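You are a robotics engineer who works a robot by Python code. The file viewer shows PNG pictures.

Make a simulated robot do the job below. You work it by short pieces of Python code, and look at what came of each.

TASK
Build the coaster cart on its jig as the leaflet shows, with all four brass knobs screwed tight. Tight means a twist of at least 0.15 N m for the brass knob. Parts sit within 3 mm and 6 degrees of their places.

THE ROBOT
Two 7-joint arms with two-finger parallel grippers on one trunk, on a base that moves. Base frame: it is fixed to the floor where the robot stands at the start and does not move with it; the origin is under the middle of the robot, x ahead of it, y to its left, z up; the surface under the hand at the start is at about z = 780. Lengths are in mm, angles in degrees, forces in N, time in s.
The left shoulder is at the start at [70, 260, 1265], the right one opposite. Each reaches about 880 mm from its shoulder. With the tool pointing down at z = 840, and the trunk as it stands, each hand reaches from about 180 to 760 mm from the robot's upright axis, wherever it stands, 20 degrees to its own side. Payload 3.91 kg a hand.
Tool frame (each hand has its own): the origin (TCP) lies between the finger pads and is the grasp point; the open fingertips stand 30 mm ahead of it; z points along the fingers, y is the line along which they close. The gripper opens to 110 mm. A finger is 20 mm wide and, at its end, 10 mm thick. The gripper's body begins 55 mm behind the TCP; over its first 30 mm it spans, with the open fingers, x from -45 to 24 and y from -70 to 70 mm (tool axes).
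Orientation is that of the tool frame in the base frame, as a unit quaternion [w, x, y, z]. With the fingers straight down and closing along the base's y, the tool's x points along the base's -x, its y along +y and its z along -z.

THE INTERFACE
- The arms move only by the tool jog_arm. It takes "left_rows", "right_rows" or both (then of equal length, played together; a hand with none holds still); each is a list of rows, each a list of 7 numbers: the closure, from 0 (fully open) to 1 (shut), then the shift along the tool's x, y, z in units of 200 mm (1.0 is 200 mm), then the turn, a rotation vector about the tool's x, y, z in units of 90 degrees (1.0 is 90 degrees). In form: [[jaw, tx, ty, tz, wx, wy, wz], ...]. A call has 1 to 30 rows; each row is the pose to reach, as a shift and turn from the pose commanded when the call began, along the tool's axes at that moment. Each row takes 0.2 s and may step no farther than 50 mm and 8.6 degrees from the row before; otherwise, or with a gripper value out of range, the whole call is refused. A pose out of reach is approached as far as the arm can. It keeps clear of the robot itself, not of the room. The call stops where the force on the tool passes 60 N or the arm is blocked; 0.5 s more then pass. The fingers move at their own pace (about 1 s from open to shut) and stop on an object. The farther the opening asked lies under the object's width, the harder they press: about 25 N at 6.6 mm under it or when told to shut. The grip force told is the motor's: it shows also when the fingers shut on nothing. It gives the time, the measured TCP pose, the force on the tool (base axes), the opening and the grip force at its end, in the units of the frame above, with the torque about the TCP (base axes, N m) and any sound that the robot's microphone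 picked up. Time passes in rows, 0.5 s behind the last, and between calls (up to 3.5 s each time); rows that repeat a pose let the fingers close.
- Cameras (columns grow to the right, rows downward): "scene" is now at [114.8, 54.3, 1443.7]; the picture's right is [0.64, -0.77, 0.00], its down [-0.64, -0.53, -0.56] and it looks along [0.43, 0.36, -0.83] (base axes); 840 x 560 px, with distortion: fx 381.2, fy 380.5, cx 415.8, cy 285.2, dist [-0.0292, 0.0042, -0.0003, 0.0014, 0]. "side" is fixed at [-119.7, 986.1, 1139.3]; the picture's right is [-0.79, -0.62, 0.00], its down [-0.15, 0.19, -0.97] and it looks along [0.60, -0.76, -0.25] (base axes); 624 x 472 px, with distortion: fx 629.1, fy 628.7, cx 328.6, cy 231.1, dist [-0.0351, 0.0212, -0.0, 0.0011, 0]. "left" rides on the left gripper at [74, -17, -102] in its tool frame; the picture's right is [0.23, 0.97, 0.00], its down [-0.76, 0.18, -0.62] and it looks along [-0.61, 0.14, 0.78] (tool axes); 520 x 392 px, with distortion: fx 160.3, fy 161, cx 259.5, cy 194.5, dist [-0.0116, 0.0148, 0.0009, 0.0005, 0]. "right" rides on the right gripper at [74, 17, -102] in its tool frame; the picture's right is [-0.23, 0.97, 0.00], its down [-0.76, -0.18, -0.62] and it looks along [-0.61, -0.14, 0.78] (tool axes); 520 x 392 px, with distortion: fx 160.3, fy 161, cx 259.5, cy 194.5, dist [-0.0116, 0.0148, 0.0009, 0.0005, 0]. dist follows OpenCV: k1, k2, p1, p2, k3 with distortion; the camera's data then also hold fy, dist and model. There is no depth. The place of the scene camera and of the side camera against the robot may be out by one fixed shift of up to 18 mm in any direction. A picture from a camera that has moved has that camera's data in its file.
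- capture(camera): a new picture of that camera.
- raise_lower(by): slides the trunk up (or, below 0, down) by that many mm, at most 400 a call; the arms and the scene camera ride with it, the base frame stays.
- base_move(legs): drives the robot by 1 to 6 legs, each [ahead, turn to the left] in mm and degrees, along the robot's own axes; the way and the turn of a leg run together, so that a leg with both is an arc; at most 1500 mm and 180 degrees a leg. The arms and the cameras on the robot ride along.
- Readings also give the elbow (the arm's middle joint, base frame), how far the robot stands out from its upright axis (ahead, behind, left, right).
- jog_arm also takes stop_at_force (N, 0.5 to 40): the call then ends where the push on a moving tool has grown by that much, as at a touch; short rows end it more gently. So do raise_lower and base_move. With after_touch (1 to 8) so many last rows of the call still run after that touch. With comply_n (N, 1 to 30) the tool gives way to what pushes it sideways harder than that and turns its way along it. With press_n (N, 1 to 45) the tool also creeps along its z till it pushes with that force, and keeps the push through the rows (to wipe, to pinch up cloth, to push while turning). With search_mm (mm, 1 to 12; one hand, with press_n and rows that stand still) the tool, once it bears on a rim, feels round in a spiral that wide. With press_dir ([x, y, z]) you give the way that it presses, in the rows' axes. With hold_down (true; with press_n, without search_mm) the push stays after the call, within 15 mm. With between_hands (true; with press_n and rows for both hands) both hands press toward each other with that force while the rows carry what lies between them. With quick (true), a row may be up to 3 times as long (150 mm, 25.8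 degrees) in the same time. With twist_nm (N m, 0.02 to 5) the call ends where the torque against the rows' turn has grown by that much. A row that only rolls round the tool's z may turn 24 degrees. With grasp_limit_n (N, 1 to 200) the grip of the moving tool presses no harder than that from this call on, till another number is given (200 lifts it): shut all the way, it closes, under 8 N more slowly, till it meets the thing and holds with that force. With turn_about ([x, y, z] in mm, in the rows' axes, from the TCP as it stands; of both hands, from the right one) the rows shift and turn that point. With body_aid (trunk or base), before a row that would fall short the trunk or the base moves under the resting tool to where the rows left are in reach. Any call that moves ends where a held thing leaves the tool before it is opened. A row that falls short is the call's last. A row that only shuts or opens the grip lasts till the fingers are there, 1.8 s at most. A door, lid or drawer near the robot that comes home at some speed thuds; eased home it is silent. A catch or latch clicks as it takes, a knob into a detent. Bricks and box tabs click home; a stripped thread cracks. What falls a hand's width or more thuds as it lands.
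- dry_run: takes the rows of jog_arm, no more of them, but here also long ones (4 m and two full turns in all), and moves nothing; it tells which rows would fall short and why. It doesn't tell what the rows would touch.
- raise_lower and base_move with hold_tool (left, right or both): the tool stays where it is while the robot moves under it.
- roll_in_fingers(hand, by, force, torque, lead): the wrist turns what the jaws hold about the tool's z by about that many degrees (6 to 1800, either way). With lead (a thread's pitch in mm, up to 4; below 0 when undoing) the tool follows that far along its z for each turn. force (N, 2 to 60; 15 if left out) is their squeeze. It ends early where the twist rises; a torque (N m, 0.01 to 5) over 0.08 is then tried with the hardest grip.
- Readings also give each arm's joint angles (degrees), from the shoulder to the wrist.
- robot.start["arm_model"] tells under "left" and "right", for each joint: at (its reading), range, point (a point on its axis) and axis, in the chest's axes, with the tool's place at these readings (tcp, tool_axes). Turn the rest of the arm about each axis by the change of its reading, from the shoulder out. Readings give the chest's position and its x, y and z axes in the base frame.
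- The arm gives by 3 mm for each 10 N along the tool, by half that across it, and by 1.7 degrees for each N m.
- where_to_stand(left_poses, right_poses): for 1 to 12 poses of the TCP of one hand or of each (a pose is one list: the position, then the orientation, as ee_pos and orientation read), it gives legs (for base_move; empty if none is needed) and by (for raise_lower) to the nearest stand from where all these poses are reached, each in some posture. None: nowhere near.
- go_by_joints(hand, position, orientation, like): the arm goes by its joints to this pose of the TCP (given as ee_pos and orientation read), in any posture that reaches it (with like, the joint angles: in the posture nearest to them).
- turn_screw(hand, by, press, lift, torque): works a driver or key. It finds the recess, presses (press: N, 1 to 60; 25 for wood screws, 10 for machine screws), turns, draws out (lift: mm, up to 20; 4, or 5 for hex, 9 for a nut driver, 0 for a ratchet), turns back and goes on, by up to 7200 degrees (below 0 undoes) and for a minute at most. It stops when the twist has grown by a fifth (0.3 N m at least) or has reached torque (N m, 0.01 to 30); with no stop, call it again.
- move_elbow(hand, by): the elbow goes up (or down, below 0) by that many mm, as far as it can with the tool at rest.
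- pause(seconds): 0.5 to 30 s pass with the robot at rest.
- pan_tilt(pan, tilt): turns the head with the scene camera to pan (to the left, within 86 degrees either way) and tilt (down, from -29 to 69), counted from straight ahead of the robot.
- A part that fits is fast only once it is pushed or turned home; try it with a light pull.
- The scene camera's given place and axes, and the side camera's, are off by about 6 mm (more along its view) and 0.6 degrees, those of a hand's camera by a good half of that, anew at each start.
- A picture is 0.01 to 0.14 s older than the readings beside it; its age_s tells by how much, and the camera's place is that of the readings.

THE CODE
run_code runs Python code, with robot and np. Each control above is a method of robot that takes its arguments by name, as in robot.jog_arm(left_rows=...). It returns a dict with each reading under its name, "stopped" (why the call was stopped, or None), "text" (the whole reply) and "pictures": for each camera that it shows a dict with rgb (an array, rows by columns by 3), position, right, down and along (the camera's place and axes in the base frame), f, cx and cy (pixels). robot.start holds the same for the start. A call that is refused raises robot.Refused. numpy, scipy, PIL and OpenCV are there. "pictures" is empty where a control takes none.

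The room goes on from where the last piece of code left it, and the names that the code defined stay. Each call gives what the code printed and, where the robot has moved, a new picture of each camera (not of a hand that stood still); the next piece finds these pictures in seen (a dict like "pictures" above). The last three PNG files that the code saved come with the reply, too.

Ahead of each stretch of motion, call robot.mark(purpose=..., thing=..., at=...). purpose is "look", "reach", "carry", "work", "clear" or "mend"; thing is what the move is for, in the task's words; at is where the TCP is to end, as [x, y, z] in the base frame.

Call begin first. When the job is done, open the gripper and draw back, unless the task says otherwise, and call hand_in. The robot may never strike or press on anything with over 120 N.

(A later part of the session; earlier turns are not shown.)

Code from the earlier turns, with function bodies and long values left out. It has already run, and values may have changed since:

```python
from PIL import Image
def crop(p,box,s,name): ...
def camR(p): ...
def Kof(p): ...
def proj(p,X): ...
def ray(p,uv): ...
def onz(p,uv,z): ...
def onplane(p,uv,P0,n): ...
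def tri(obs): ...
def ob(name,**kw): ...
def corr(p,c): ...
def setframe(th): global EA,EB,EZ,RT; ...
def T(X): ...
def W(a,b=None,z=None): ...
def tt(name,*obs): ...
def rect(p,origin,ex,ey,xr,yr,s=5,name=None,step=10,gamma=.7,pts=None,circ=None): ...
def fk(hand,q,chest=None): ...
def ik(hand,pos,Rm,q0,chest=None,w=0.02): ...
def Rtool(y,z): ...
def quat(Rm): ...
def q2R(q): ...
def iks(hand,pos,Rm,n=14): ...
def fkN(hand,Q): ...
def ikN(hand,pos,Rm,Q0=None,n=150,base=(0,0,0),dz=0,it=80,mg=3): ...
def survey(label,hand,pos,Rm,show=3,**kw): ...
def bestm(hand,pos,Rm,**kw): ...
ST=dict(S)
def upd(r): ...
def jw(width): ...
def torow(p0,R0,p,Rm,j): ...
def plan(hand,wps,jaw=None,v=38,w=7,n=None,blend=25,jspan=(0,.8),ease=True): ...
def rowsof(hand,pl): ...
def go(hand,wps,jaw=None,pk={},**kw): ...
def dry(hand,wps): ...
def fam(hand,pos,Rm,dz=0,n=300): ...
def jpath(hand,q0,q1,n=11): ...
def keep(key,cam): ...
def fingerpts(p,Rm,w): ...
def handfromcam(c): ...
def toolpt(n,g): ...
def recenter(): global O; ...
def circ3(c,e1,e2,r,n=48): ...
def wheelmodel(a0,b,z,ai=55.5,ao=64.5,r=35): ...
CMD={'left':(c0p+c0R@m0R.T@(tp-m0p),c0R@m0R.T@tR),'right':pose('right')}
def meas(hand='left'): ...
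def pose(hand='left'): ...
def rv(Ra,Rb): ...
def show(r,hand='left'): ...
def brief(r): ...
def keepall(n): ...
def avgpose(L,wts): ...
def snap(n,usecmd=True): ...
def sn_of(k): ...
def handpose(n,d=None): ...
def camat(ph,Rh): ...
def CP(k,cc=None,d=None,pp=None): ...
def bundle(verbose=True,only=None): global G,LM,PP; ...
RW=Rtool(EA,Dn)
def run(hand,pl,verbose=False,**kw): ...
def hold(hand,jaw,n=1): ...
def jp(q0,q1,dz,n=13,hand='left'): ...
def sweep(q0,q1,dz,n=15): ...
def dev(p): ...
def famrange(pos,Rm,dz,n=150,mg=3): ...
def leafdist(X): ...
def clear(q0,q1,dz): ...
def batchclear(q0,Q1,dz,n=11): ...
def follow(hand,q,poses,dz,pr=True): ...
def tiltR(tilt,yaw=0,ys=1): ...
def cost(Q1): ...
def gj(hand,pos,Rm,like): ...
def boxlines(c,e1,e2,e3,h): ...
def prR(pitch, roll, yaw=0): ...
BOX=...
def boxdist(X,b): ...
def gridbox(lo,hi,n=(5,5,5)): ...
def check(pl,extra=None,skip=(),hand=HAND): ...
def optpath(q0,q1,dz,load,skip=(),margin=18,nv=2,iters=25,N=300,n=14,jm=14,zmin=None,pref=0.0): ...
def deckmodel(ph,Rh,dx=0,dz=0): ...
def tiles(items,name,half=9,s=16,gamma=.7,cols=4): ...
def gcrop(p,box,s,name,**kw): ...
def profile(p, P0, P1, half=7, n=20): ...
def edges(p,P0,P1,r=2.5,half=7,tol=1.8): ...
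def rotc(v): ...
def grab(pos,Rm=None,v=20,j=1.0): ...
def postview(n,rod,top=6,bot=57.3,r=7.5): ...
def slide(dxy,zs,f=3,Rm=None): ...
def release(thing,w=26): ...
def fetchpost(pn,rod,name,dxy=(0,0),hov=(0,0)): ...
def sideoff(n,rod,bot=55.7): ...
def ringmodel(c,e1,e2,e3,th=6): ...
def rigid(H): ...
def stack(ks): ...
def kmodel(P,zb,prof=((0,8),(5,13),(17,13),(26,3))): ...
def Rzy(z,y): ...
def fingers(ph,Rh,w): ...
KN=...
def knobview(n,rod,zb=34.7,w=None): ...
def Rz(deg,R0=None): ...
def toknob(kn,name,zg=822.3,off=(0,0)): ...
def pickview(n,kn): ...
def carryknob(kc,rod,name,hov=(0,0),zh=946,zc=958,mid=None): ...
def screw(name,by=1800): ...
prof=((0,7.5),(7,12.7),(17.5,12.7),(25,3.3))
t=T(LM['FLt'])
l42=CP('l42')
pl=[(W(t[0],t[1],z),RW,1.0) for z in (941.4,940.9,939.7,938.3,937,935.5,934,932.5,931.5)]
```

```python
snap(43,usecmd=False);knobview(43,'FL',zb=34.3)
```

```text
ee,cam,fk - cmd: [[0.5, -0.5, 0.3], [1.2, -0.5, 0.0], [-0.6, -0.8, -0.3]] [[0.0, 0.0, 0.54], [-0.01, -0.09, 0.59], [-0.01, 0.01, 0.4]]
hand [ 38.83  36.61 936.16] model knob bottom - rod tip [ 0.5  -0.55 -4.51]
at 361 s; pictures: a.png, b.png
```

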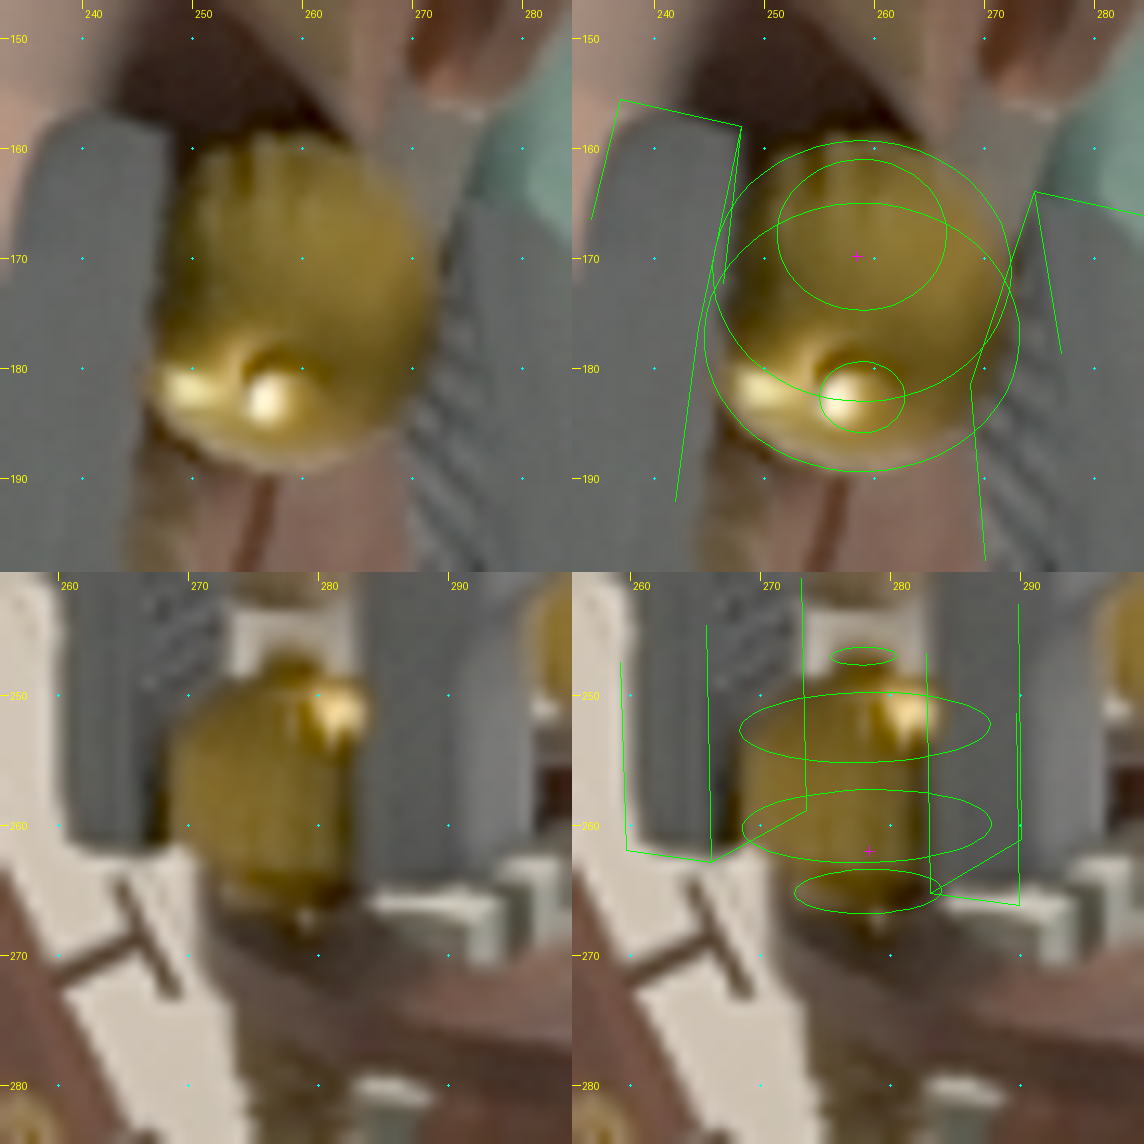

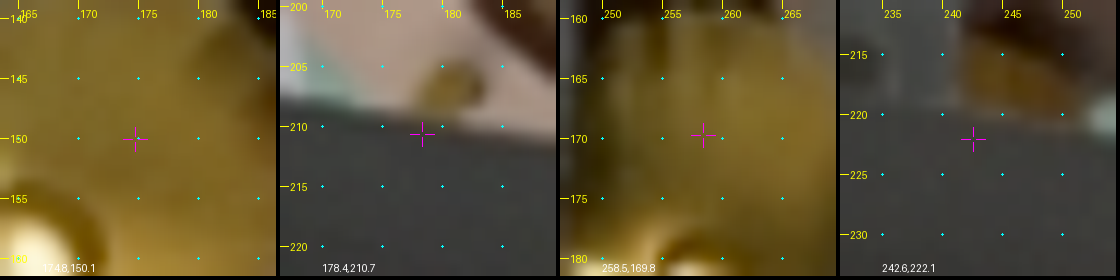

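```python
r=screw('third brass knob')
if not r['stopped'] and T(CMD['left'][0])[2]>931: r=screw('third brass knob',by=720)
```

```text
stop None | T [ 38.36  36.42 932.7 ] w 37.7 gf 0.0 F [0.36 0.22 0.3 ] M [ 0.   -0.02 -0.02] q [54.1, 58.1, -74.5, 102.5, -78.1, -22.1, -156.6] chest z 1375.5 t 428.4
   cmd [ 38.34  37.16 932.76] meas-cmd [ 0.02 -0.75 -0.06] [ 0.41 -0.95 -0.  ]
    left_mean force [0.0, -0.24, -0.41]
    right_mean force [0.06, -0.12, -0.04]
left_mean force: [0.0, -0.24, -0.41]
fingers rolled: 1290.0
strokes: 8 
angle -150.08586569382692
stop None | T [ 39.06  36.35 931.8 ] w 38.1 gf 0.2 F [-0.03  0.32  0.1 ] M [-0.01  0.03  0.03] q [46.9, 56.3, -62.7, 101.3, -84.1, -24.9, 22.2] chest z 1375.5 t 485.1
   cmd [ 38.34  37.16 931.96] meas-cmd [ 0.72 -0.82 -0.16] [ 0.72 -0.81 -0.  ]
    left_mean force [-0.34, 0.02, 0.28]
    right_mean force [0.11, 0.0, -0.06]
left_mean force: [-0.34, 0.02, 0.28]
fingers rolled: 720.0
strokes: 6 
angle 29.59463684455101
at 485 s; pictures: scene, left, side
```

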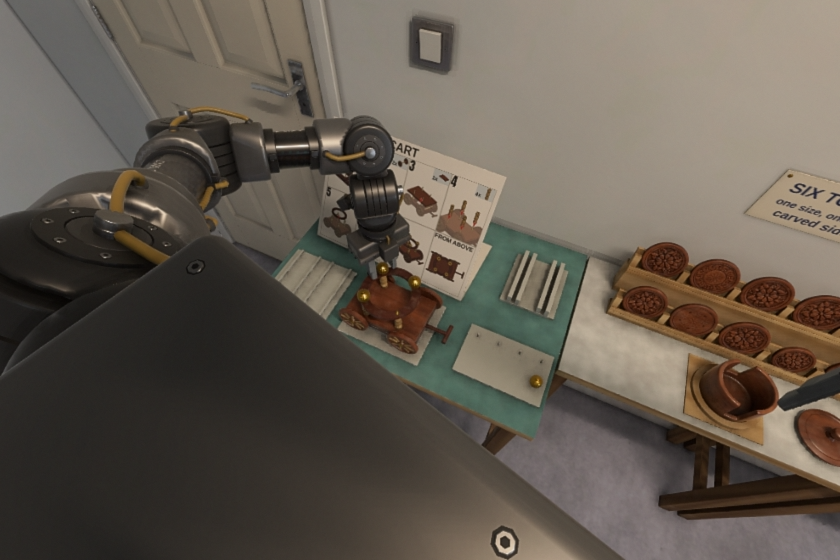

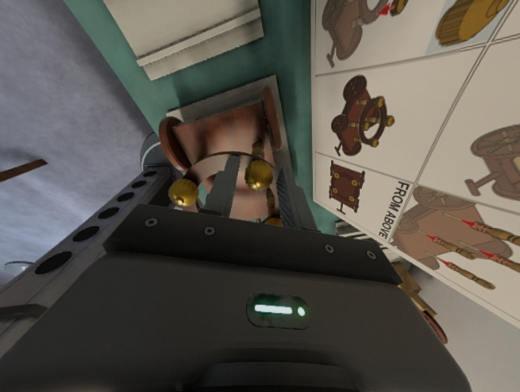

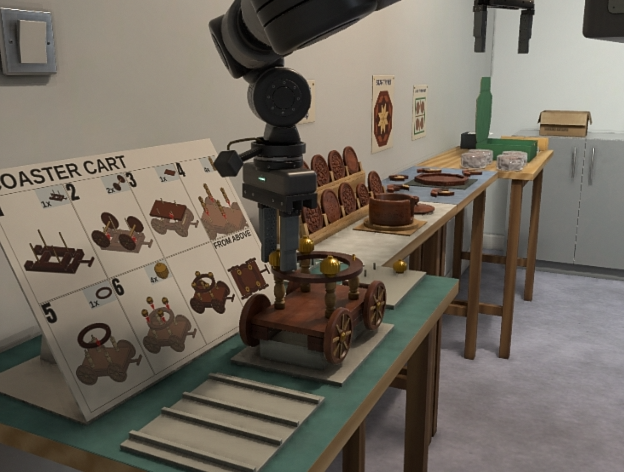

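```python
snap(44,usecmd=False);knobview(44,'FL',zb=34.3)
d43,d44=CP('sd43'),CP('sd44')
ims=[gcrop(p,(259,238,297,276),15,'/tmp/t.png',gamma=.6,lines=kmodel(LM['FLt'],898.0,prof) if i else []) for i,p in enumerate((d43,d44))]
out=Image.new('RGB',(ims[0].width*2,ims[0].height));[out.paste(im,(i*im.width,0)) for i,im in enumerate(ims)];out.save('c.png')
print(r['text'])
```

```text
ee,cam,fk - cmd: [[0.7, -0.8, -0.2], [1.8, 0.2, 1.9], [-0.6, -1.3, 0.2]] [[0.72, -0.81, -0.0], [0.65, -0.89, 0.1], [0.58, -0.84, -0.05]]
hand [ 39.12  36.6  932.65] model knob bottom - rod tip [ 1.29 -0.17 -8.02]
clock: 485.1
left_ee_pos: [426.4, 410.1, 931.8]
left_orientation: [-0.003, 0.798, 0.603, 0.009]
left_ft_force: [-0.1, 0.3, 0.1]
left_mean force: [-0.34, 0.02, 0.28]
left_wrist_torque: [-0.02, 0.03, 0.03]
left_gripper_width: 38.1
left_grasp_force: 0.2
left_joint angles: [46.9, 56.3, -62.7, 101.3, -84.1, -24.9, 22.2]
left_elbow: [251.5, 559.2, 1226.6]
right_ee_pos: [399.7, -211.0, 1218.1]
right_orientation: [0.0, 0.172, 0.985, 0.001]
right_ft_force: [-0.1, 0.5, 0.1]
right_mean force: [0.11, 0.0, -0.06]
right_wrist_torque: [0.01, -0.01, -0.01]
right_gripper_width: 109.9
right_grasp_force: 0.0
right_joint angles: [121.5, 33.0, -108.3, 133.8, -71.3, 18.5, -150.5]
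right_elbow: [361.0, -443.5, 1542.3]
trunk travel left (down, up): [-886.0, 54.0]
robot x, y, heading: [-0.8, 0.1, -0.3]
stands out: [505.0, 284.0, 639.0, 514.0]
chest position: [-0.5, -0.1, 1375.5]
chest axes: [[1.0, 0.0, -0.0002], [0.0, 1.0, -0.0001], [0.0002, 0.0001, 1.0]]
head pan, tilt: [39.8, 56.1]
fingers rolled: 720.0
strokes: 6
at 485 s; pictures: a.png, b.png, c.png
```

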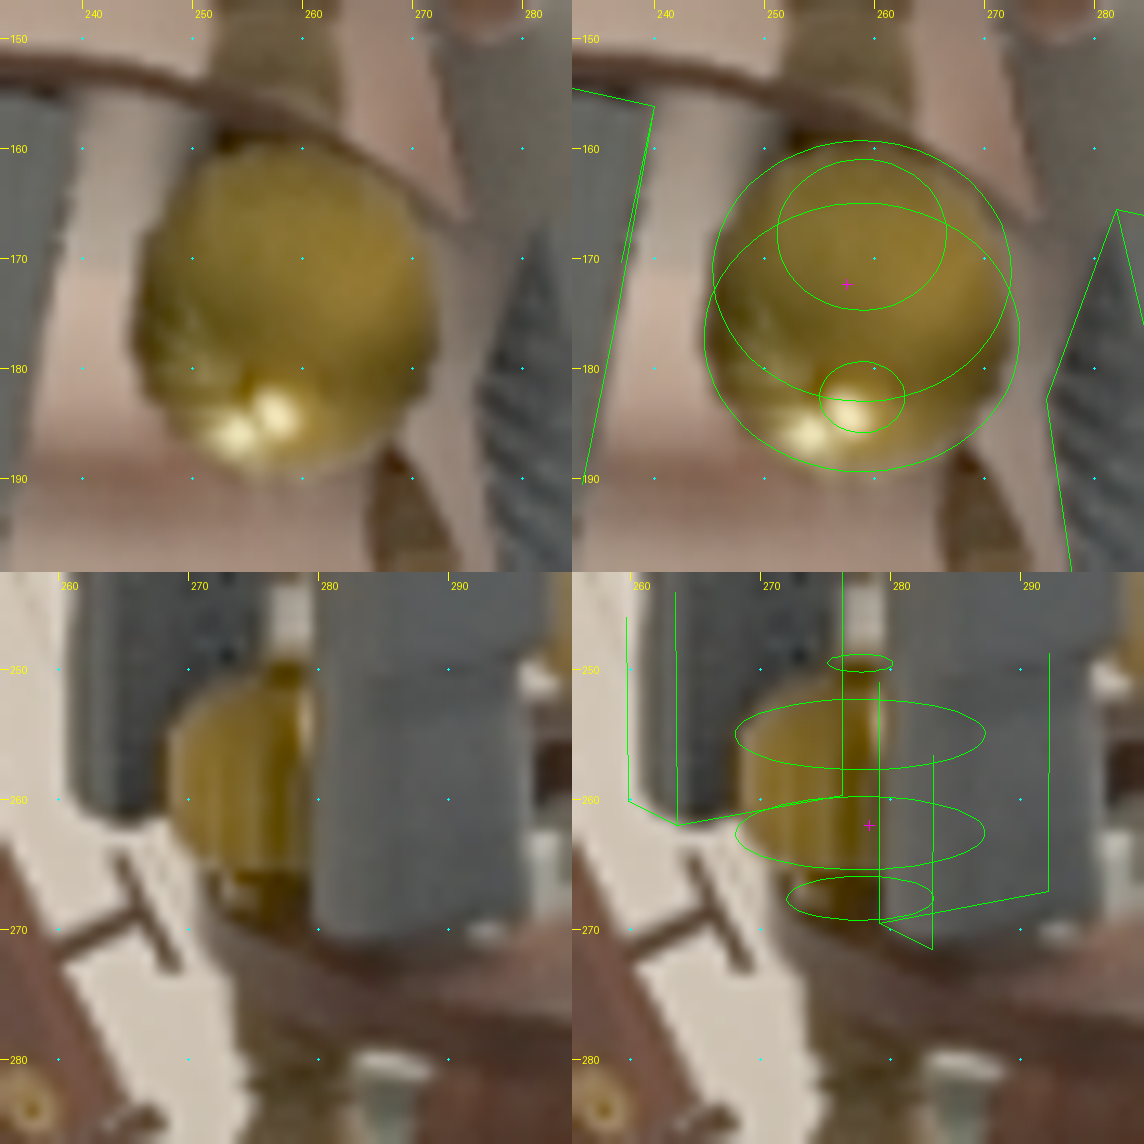

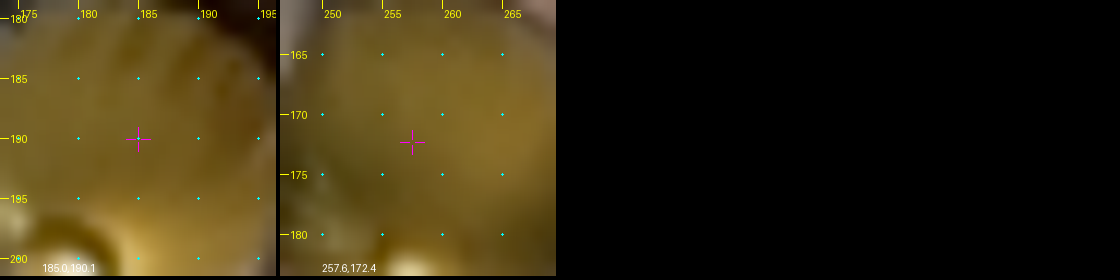

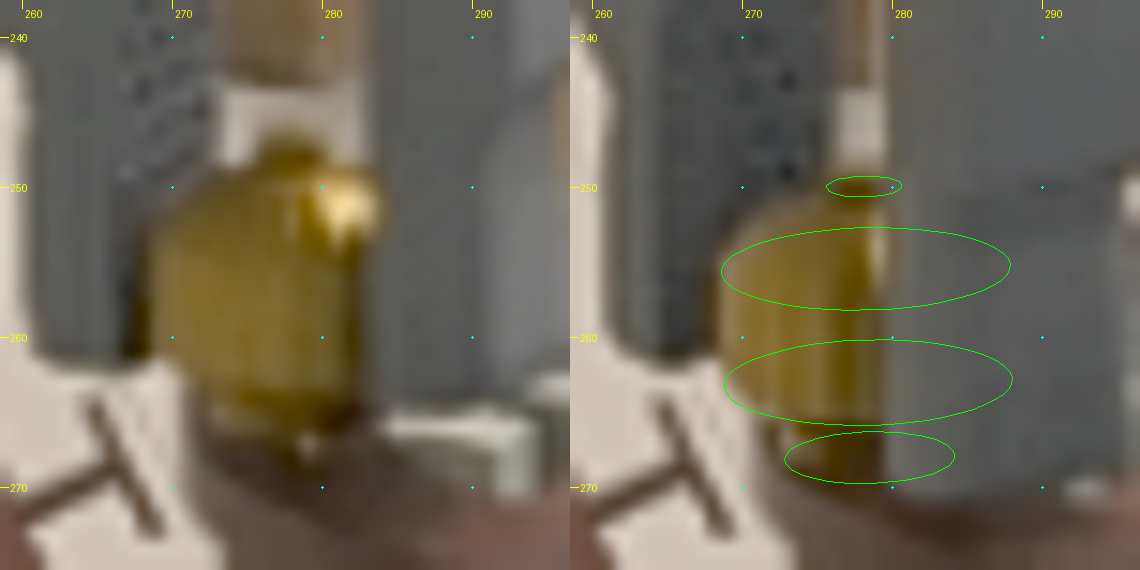

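```python
ph,Rh=handpose('44');a0=29.6
CMD['left']=(W(38.9,36.5,932.3),Rh)
pt=W(38.3,37.0,932.8)
robot.mark(purpose='work',thing='third brass knob',at=list(pt))
r=run('left',[(pt,Rz(a0),jw(38)),(pt,Rz(a0),1.0),(pt,Rz(a0),1.0)])
r=run('left',[(pt,Rz(a0+1.0*i),1.0) for i in range(1,21)],twist_nm=0.22)
print(brief(r));print(r['left_wrist_torque'],r['left_ft_force'])
M=RW.T@meas()[1];print('angle',np.degrees(np.arctan2(M[1,0],M[0,0])))
```

```text
stop None | T [ 38.36  36.42 932.3 ] w 23.8 gf 24.7 F [-0.55 -1.82  0.2 ] M [-0.07 -0.07  0.03] q [48.4, 56.8, -65.0, 101.1, -82.9, -23.5, 21.8] chest z 1377.9 t 486.2
   cmd [ 38.3  37.  932.8] meas-cmd [ 0.06 -0.58 -0.5 ] [ 0.2  -0.17 -0.25]
    left_mean force [0.52, -2.67, -0.16]
    right_mean force [0.06, -0.1, -0.27]
   (cmd put on the line)
stop stopped in row 3 (left hand): the torque grew by the amount asked; the commanded pose is now the measured one | T [ 38.33  36.73 932.3 ] w 23.8 gf 24.9 F [-1.87  0.35  0.8 ] M [-0.1  -0.07 -0.01] q [50.5, 57.2, -68.4, 101.3, -81.2, -22.6, 20.8] chest z 1377.6 t 487.3
   cmd [ 38.3  37.  932.8] meas-cmd [ 0.03 -0.27 -0.5 ] [ 0.24 -0.27 -0.72]
left joints allow a turn about the tool's z of: [190.0, -150.0]
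stopped in row 3 (left hand): the torque grew by the amount asked; the commanded pose is now the measured one
left joints allow a turn about the tool's z of: [190.0, -150.0]
stopped in row 3 (left hand): the torque grew by the amount asked; the commanded pose is now the measured one
[-0.08, -0.09, -0.01] [-1.9, -0.1, 0.8]
angle 31.315897647982975
at 487 s; pictures: scene, left, side
```

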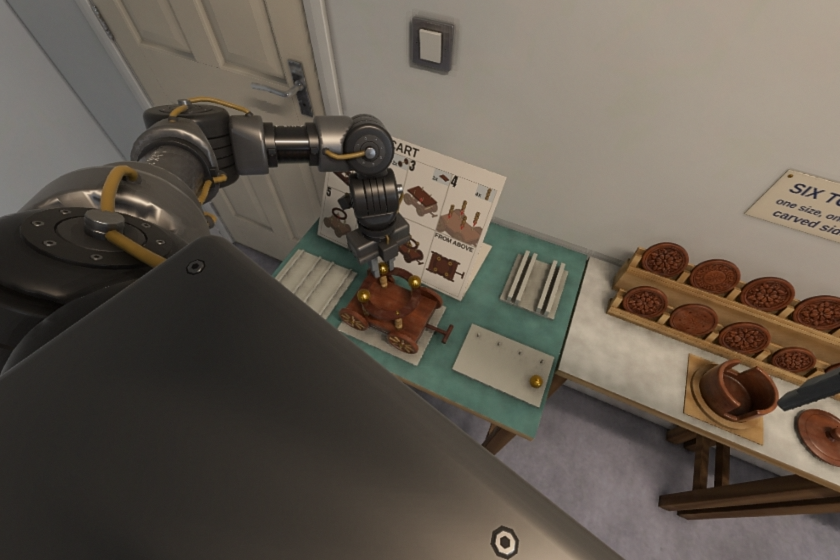

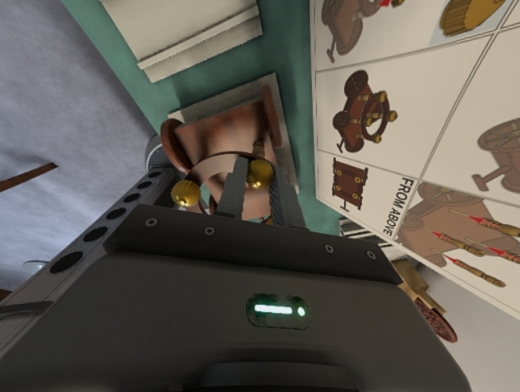

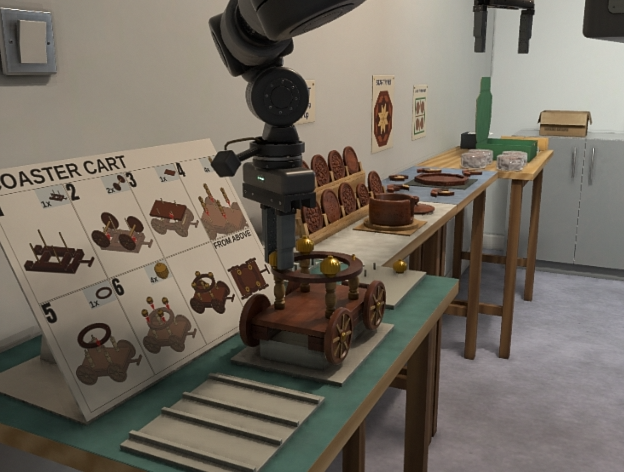

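```python
snap(45,usecmd=False);ph,Rh=handpose('45');print(T(ph))
CMD['left']=(W(38.3,36.8,932.6),Rh)
BOX['kFL']=([25,24,899],[52,51,927])
robot.mark(purpose='clear',thing='third brass knob',at=list(W(38.3,36.8,968)))
r=run('left',hold('left',jw(38)))
pl=toknob('k4','fourth brass knob');print(len(pl));check(pl,skip=('knobs',))
d=robot.dry_run(left_rows=rowsof('left',pl))['text'];print(d)
if 'every row' in d: r=run('left',pl)
```

```text
ee,cam,fk - cmd: [[0.0, -0.3, -0.5], [1.6, -0.5, 0.7], [0.3, -0.6, 1.8]] [[0.24, -0.27, -0.72], [0.1, -0.24, -0.58], [0.19, -0.24, -0.7]]
[ 38.97  36.57 933.33]
stop None | T [ 38.67  36.86 932.1 ] w 38.8 gf 0.2 F [0.19 0.36 0.1 ] M [-0.03 -0.01 -0.03] q [50.4, 57.2, -68.3, 101.3, -81.2, -22.6, 21.2] chest z 1377.5 t 487.8
   cmd [ 38.3  36.8 932.6] meas-cmd [ 0.37  0.06 -0.5 ] [-0.09  0.04  0.36]
    left_mean force [0.1, 0.05, -0.2]
    right_mean force [-0.17, 0.52, -0.27]
16
[ 38.  37. 948.] ['hand kFL 8']
[ 37.  27. 968.] ['hand kFL 12']
[ 33.  -7. 969.] ['hand kFR 12']
[ 29. -42. 970.] ['hand kFR 14']
[ 25. -76. 971.] ['hand kFR 25']
[  21. -110.  970.] ['hand ring 45']
[  17. -144.  962.] ['hand cart 66']
[  12. -178.  955.] ['hand cart 60']
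[   8. -211.  947.] ['hand cart 70']
[   4. -245.  940.] ['hand cart 93']
[   0. -279.  932.] ['hand table 116']
[  -4. -304.  912.] ['hand table 96']
[  -9. -326.  886.] ['hand table 70']
[ -11. -338.  855.] ['hand table 39']
[ -11. -338.  833.] ['hand table 17']
[ -11. -338.  822.] ['hand table 6']
every row is in reach
stop None | T [  -9.74 -336.85  819.2 ] w 38.8 gf 0.2 F [-0.51 -0.8   0.3 ] M [-0.02  0.01 -0.01] q [64.2, 0.0, -110.2, 65.7, -61.3, -15.3, 80.1] chest z 1374.9 t 491.4
   cmd [ -11.03 -337.58  822.3 ] meas-cmd [ 1.28  0.73 -3.1 ] [-0.12  0.34  0.06]
at 491 s; pictures: scene, left, side
```

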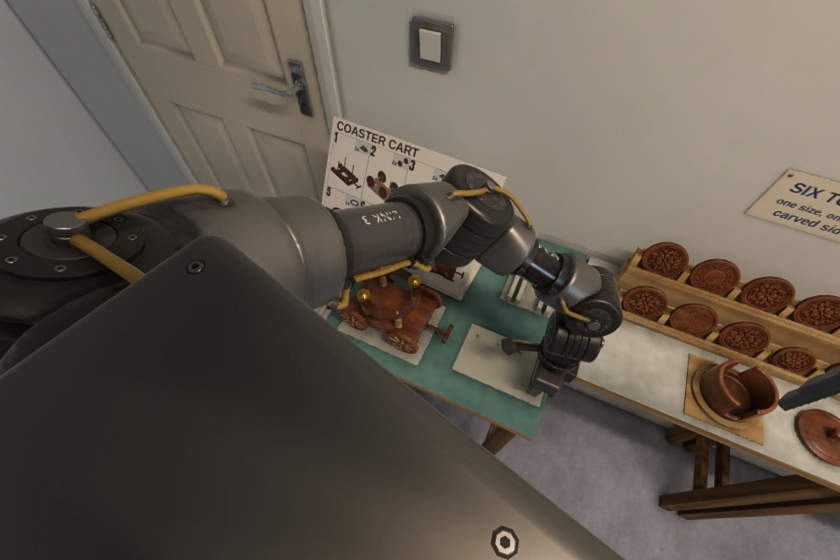

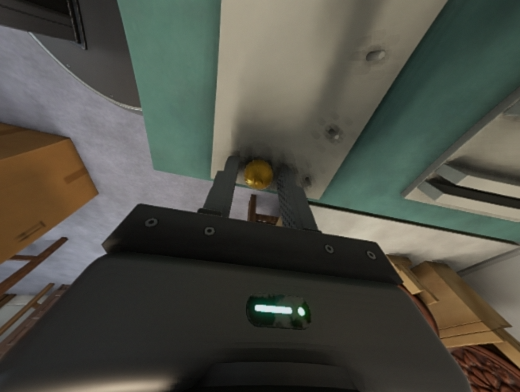

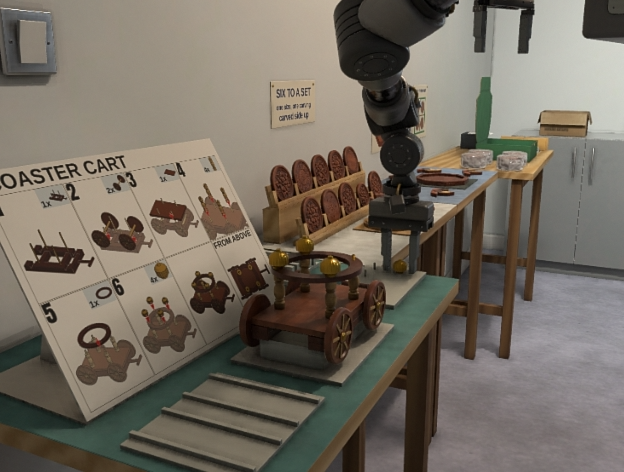

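```python
snap(46,usecmd=False);pickview(46,'k4');d46=CP('sd46')
ims=[gcrop(d46,(262,228,370,285),10,'/tmp/t.png',gamma=.6,pts=[LM['NRt']],lines=L_) for L_ in([],sum([kmodel(LM[k+'t'],898,prof) for k in('FL','FR','NL')],[]))]
out=Image.new('RGB',(ims[0].width,ims[0].height*2));[out.paste(im,(0,i*im.height)) for i,im in enumerate(ims)];out.save('c.png')
```

```text
ee,cam,fk - cmd: [[1.3, 0.7, -3.1], [2.1, -0.1, -1.1], [0.9, 1.7, -1.8]] [[-0.12, 0.34, 0.06], [-0.13, 0.18, 0.1], [-0.04, 0.27, -0.02]]
hand [  -9.52 -336.88  820.27] knob [ -11.03 -337.58  799.15]
at 491 s; pictures: a.png, c.png
```

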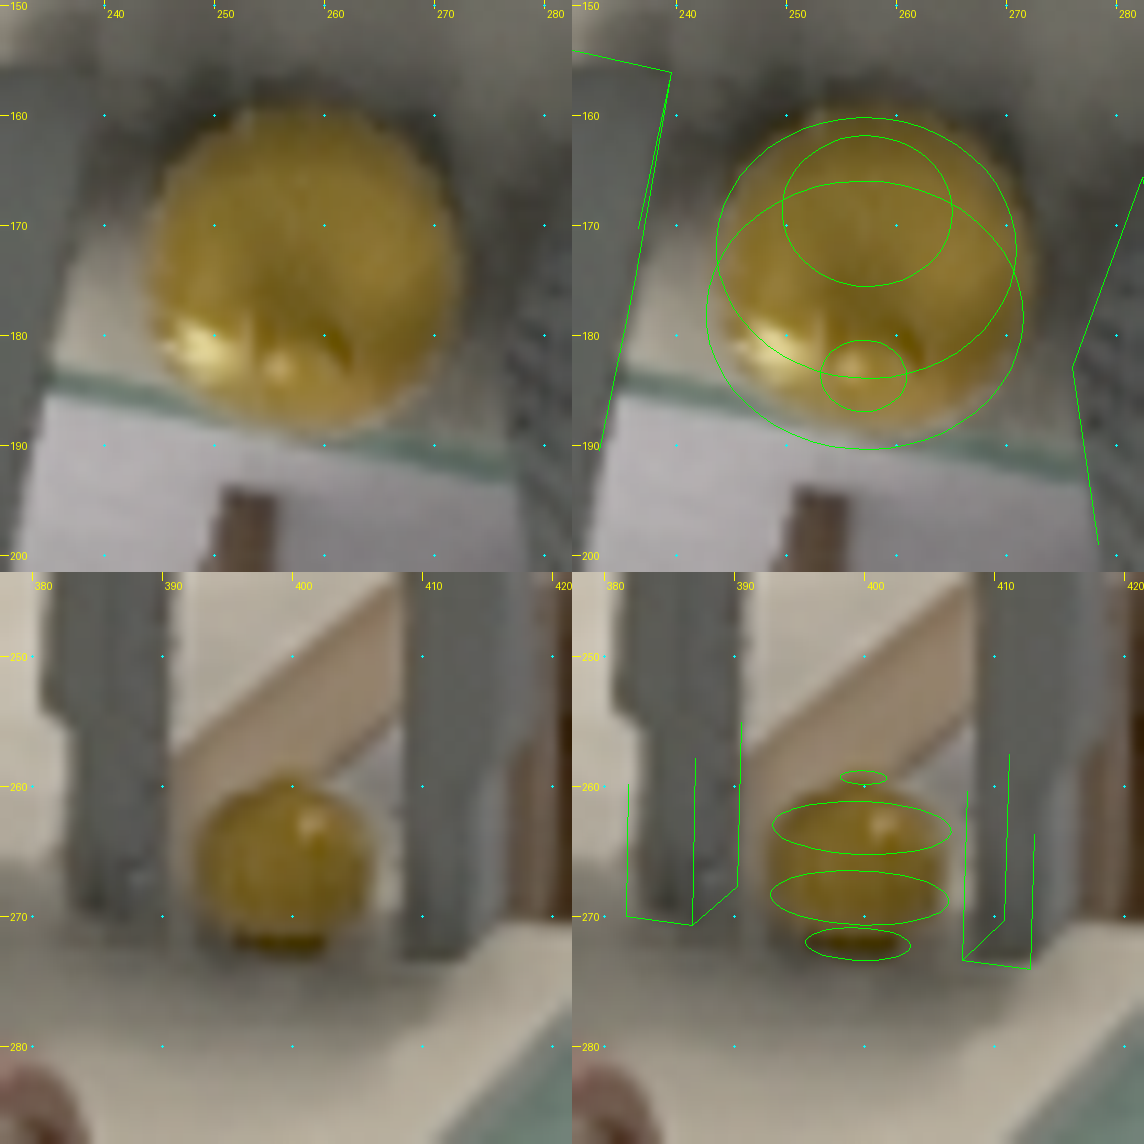

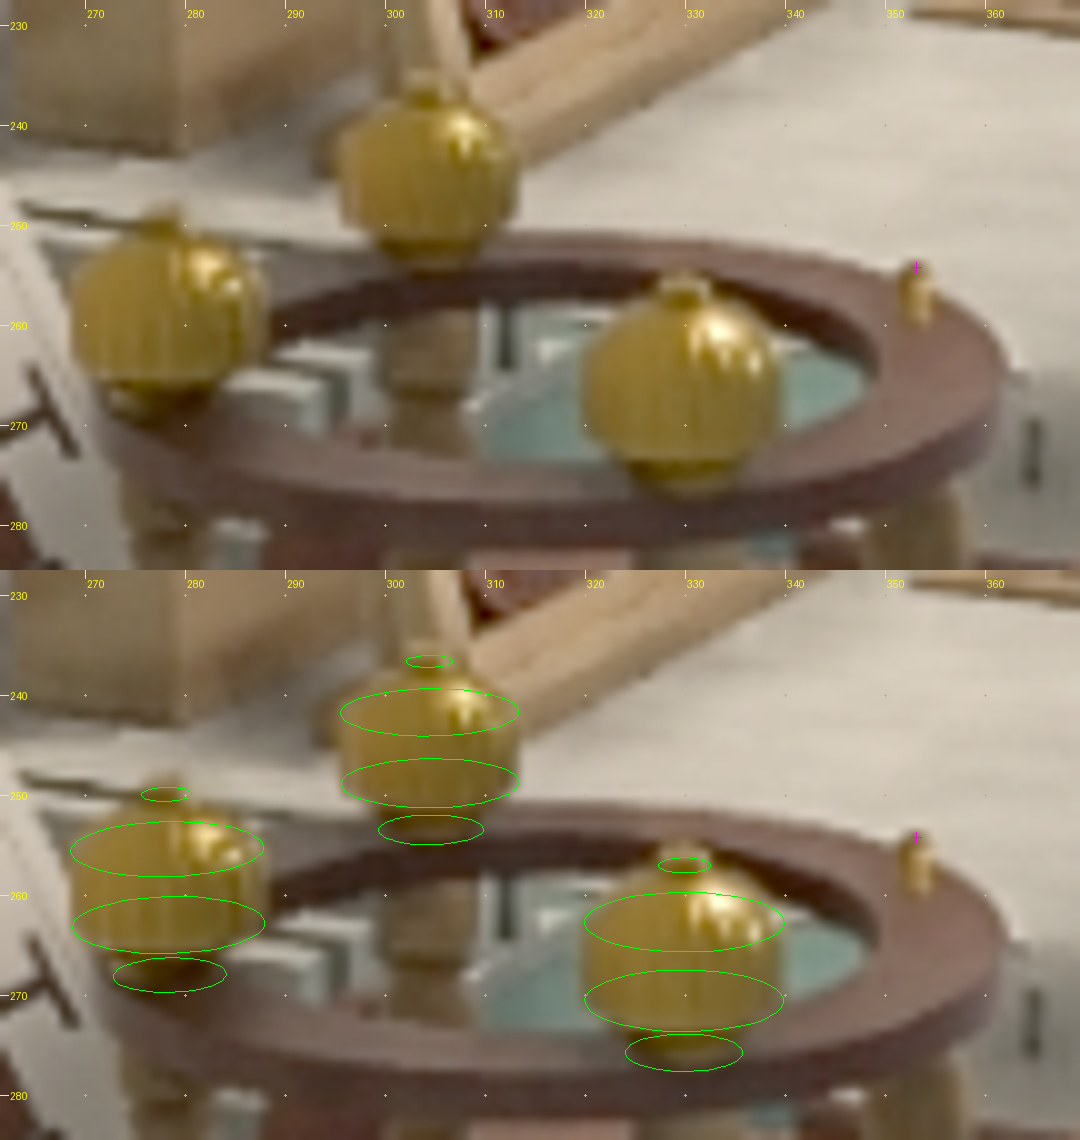

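```python
CMD['left']=(W(-10.3,-337.7,820.6),RW)
k4=T(LM['k4'])
robot.mark(purpose='reach',thing='fourth brass knob',at=list(W(k4[0],k4[1],822.3)))
r=run('left',[(W(k4[0],k4[1],822.3),RW,jw(38)),(W(k4[0],k4[1],822.3),RW,1.0)])
if not r['stopped'] and 22<ST['left_gripper_width']<28:
    pl=carryknob(k4,'NR','fourth brass knob',zc=962,zh=950)
    t=T(LM['NRt']);pl+=[(W(t[0],t[1],z),RW,1.0) for z in(947,945.5)]
    check(pl,KN,skip=('knobs',))
    d=robot.dry_run(left_rows=rowsof('left',pl))['text'];print(d)
    if 'every row' in d: r=run('left',pl)
```

```text
stop None | T [  -9.86 -338.16  822.8 ] w 23.7 gf 25.1 F [0.6  0.37 1.  ] M [-0.01 -0.01  0.02] q [64.4, 0.1, -109.9, 66.2, -61.6, -15.5, 80.9] chest z 1374.9 t 492.3
   cmd [ -11.03 -337.58  822.3 ] meas-cmd [ 1.17 -0.58  0.5 ] [-0.21  0.27  0.47]
[ -11. -338.  837.] ['hand table 21', 'load table 17']
[ -11. -333.  863.] ['hand table 47', 'load table 43']
[ -14. -306.  879.] ['hand table 63', 'load table 59']
[ -16. -275.  893.] ['hand table 77', 'load table 73']
[ -19. -245.  907.] ['hand cart 86', 'load cart 83']
[ -22. -214.  921.] ['hand cart 60', 'load cart 58']
[ -24. -184.  935.] ['hand cart 46', 'load cart 45']
[ -27. -153.  949.] ['hand cart 53', 'load cart 49']
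[ -30. -122.  961.] ['hand ring 55', 'load ring 53']
[-33. -89. 963.] ['hand ring 31', 'load ring 30']
[-37. -55. 964.] ['hand ring 27', 'load ring 23']
[-38. -38. 959.] ['hand rods 22', 'load rods 18']
[-38. -37. 950.] ['hand rods 13', 'load rods 9']
[-38. -37. 947.] ['hand rods 10', 'load rods 6']
[-38. -37. 946.] ['hand rods 8', 'load rods 4']
every row is in reach
stop None | T [-37.8  -36.68 945.3 ] w 23.6 gf 24.1 F [-0.51 -0.39 -0.5 ] M [ 0.01 -0.   -0.01] q [76.7, 50.0, -111.9, 121.0, -66.0, -23.3, 81.5] chest z 1378.9 t 495.7
   cmd [-38.39 -37.19 945.5 ] meas-cmd [ 0.59  0.51 -0.2 ] [0.09 0.07 0.06]
at 496 s; pictures: scene, left, side
```

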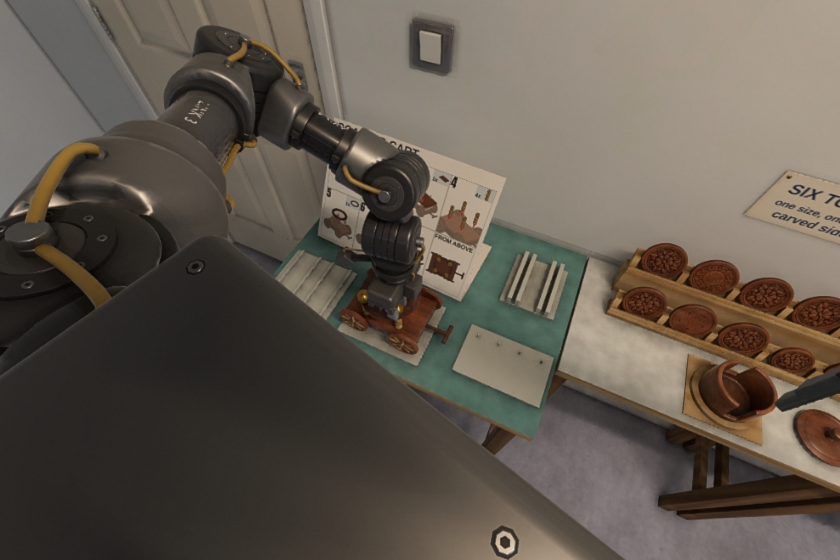

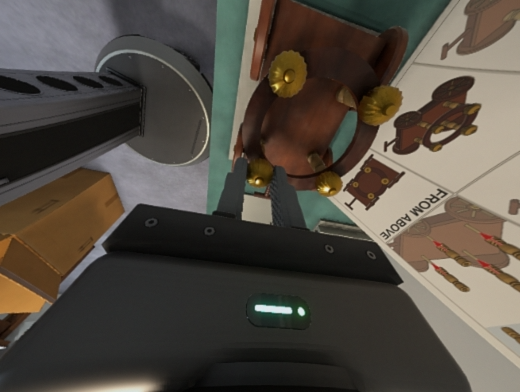

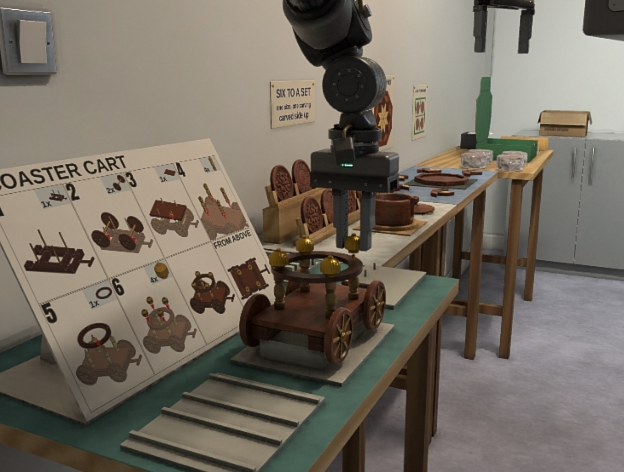

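```python
snap(47);knobview(47,'NR',zb=35)
l47=CP('l47')
gcrop(l47,(225,40,410,210),6,'c.png',gamma=.6,lines=sum([kmodel(LM[k+'t'],898,prof[1:]) for k in('FL','FR','NL')],[]))
```

```text
ee,cam,fk - cmd: [[0.6, 0.5, -0.2], [-0.8, 1.2, 1.3], [-0.5, 0.9, 0.8]] [[0.09, 0.07, 0.06], [0.05, 0.16, 0.14], [0.12, 0.15, 0.08]]
hand [-38.54 -36.62 945.9 ] model knob bottom - rod tip [-0.2   0.6   4.49]
at 496 s; pictures: a.png, b.png, c.png
```

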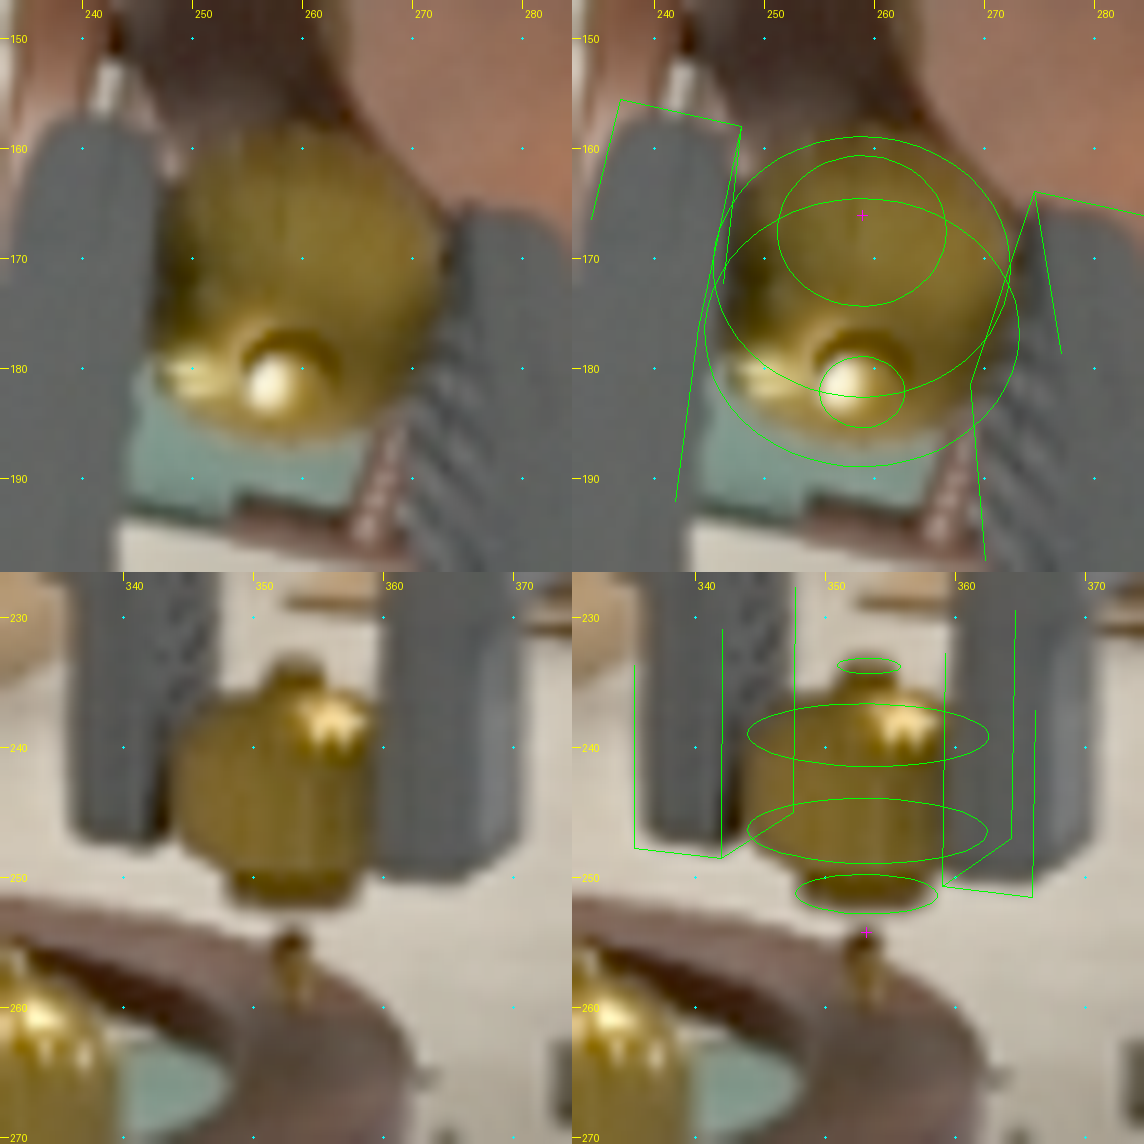

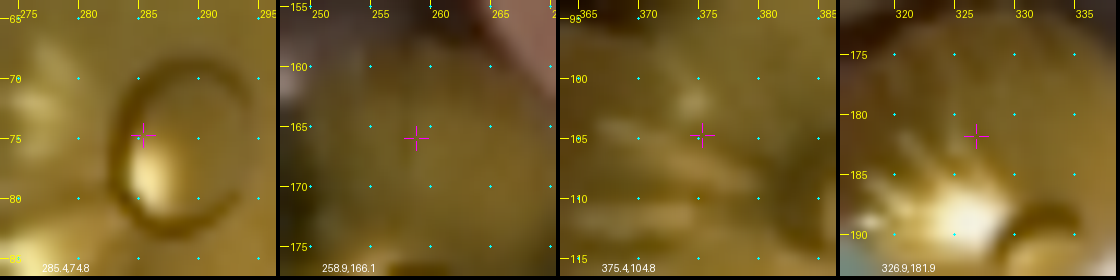

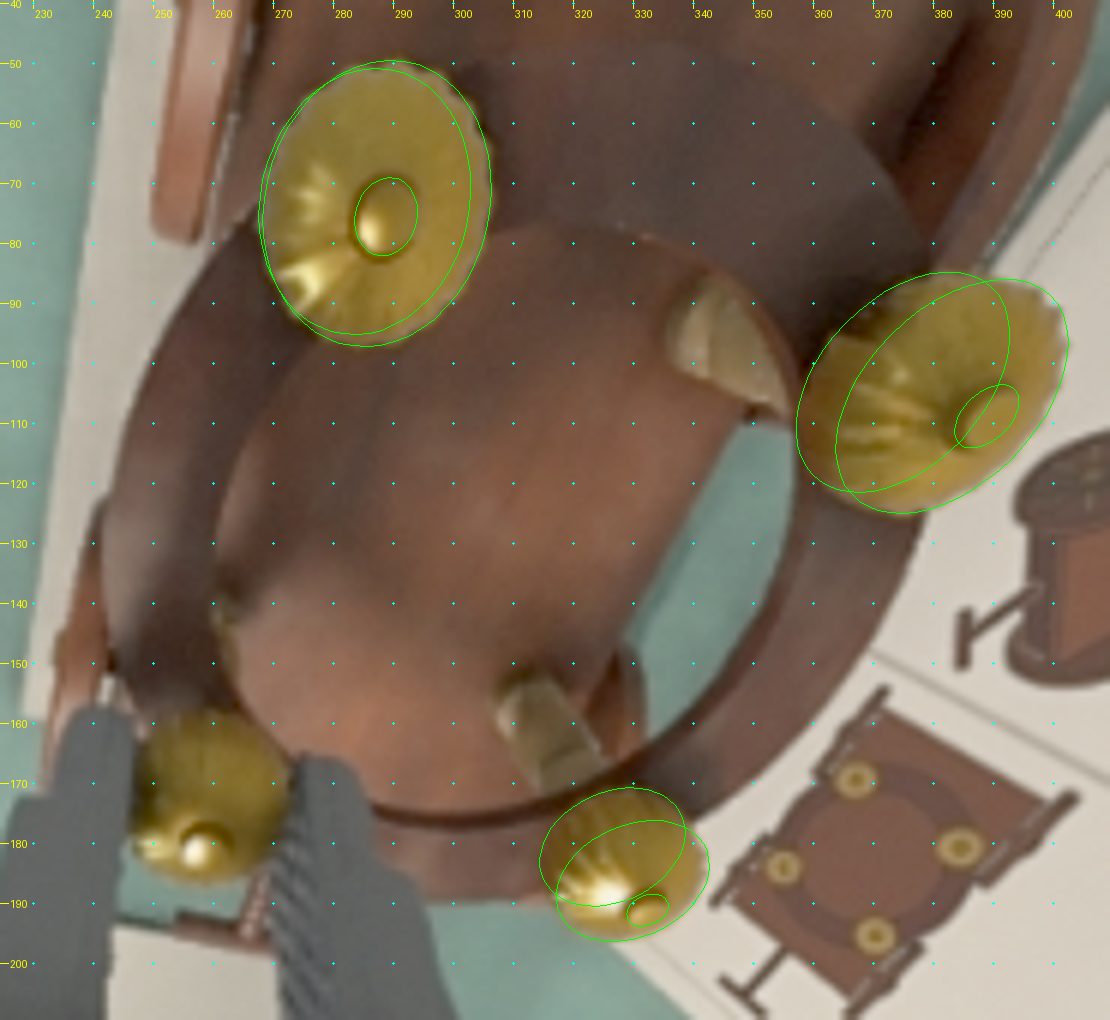

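```python
t=T(LM['NRt']);CMD['left']=(W(t[0]-.4,t[1]+.5,945.8),RW)
a,b=t[0],t[1]-1.4
pl=[(W(a,b,z),RW,1.0) for z in (945,943.5,942,940.5,939,937.5,936,934.5,933,932)]
r=run('left',pl,stop_at_force=4)
```

```text
(cmd put on the line)
stop stopped in row 9 (left hand): the force on the tool changed by as much as was asked; the commanded pose now lies on the row's line, as far along as the tool got | T [-37.38 -38.32 937.5 ] w 23.8 gf 24.8 F [-0.46  0.22  0.9 ] M [ 0.02  0.01 -0.01] q [75.5, 49.4, -111.9, 119.7, -65.1, -23.9, 80.6] chest z 1378.9 t 498.0
   cmd [-38.39 -38.59 937.63] meas-cmd [ 1.01  0.27 -0.13] [0.18 0.14 0.06]
left joints allow a turn about the tool's z of: [250.0, -90.0]
stopped in row 9 (left hand): the force on the tool changed by as much as was asked; the commanded pose now lies on the row's line, as far along as the tool got
at 498 s; pictures: scene, left, side
```

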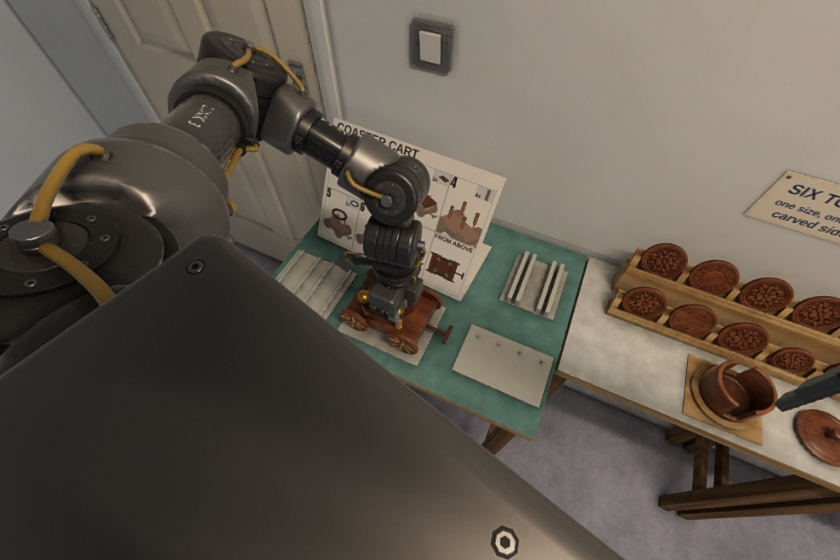

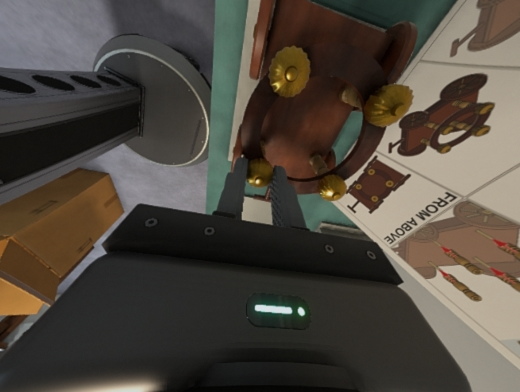

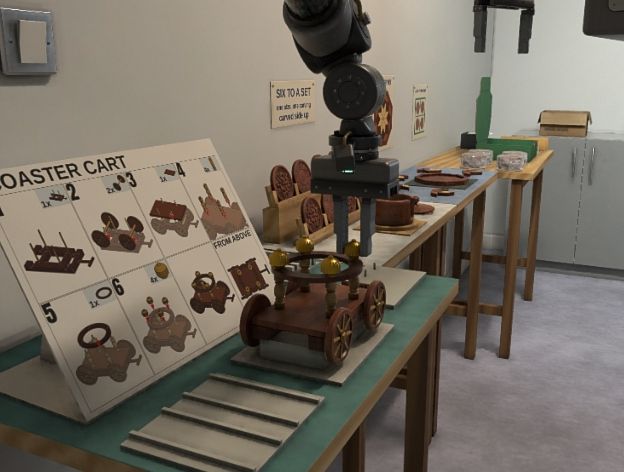

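```python
snap(48);knobview(48,'NR',zb=35.2)
l48=CP('l48')
gcrop(l48,(225,40,420,215),6,'c.png',gamma=.6,lines=sum([kmodel(LM[k+'t'],898,prof[1:]) for k in('FL','FR','NL')],[])+kmodel(LM['NRt'],901.8,prof[1:]))
```

```text
ee,cam,fk - cmd: [[1.0, 0.3, -0.1], [1.1, 0.5, 0.6], [-0.3, -0.1, 0.1]] [[0.18, 0.14, 0.06], [0.01, 0.13, 0.17], [0.1, 0.17, 0.04]]
hand [-37.95 -38.43 937.77] model knob bottom - rod tip [ 0.39 -1.21 -3.84]
at 498 s; pictures: a.png, b.png, c.png
```

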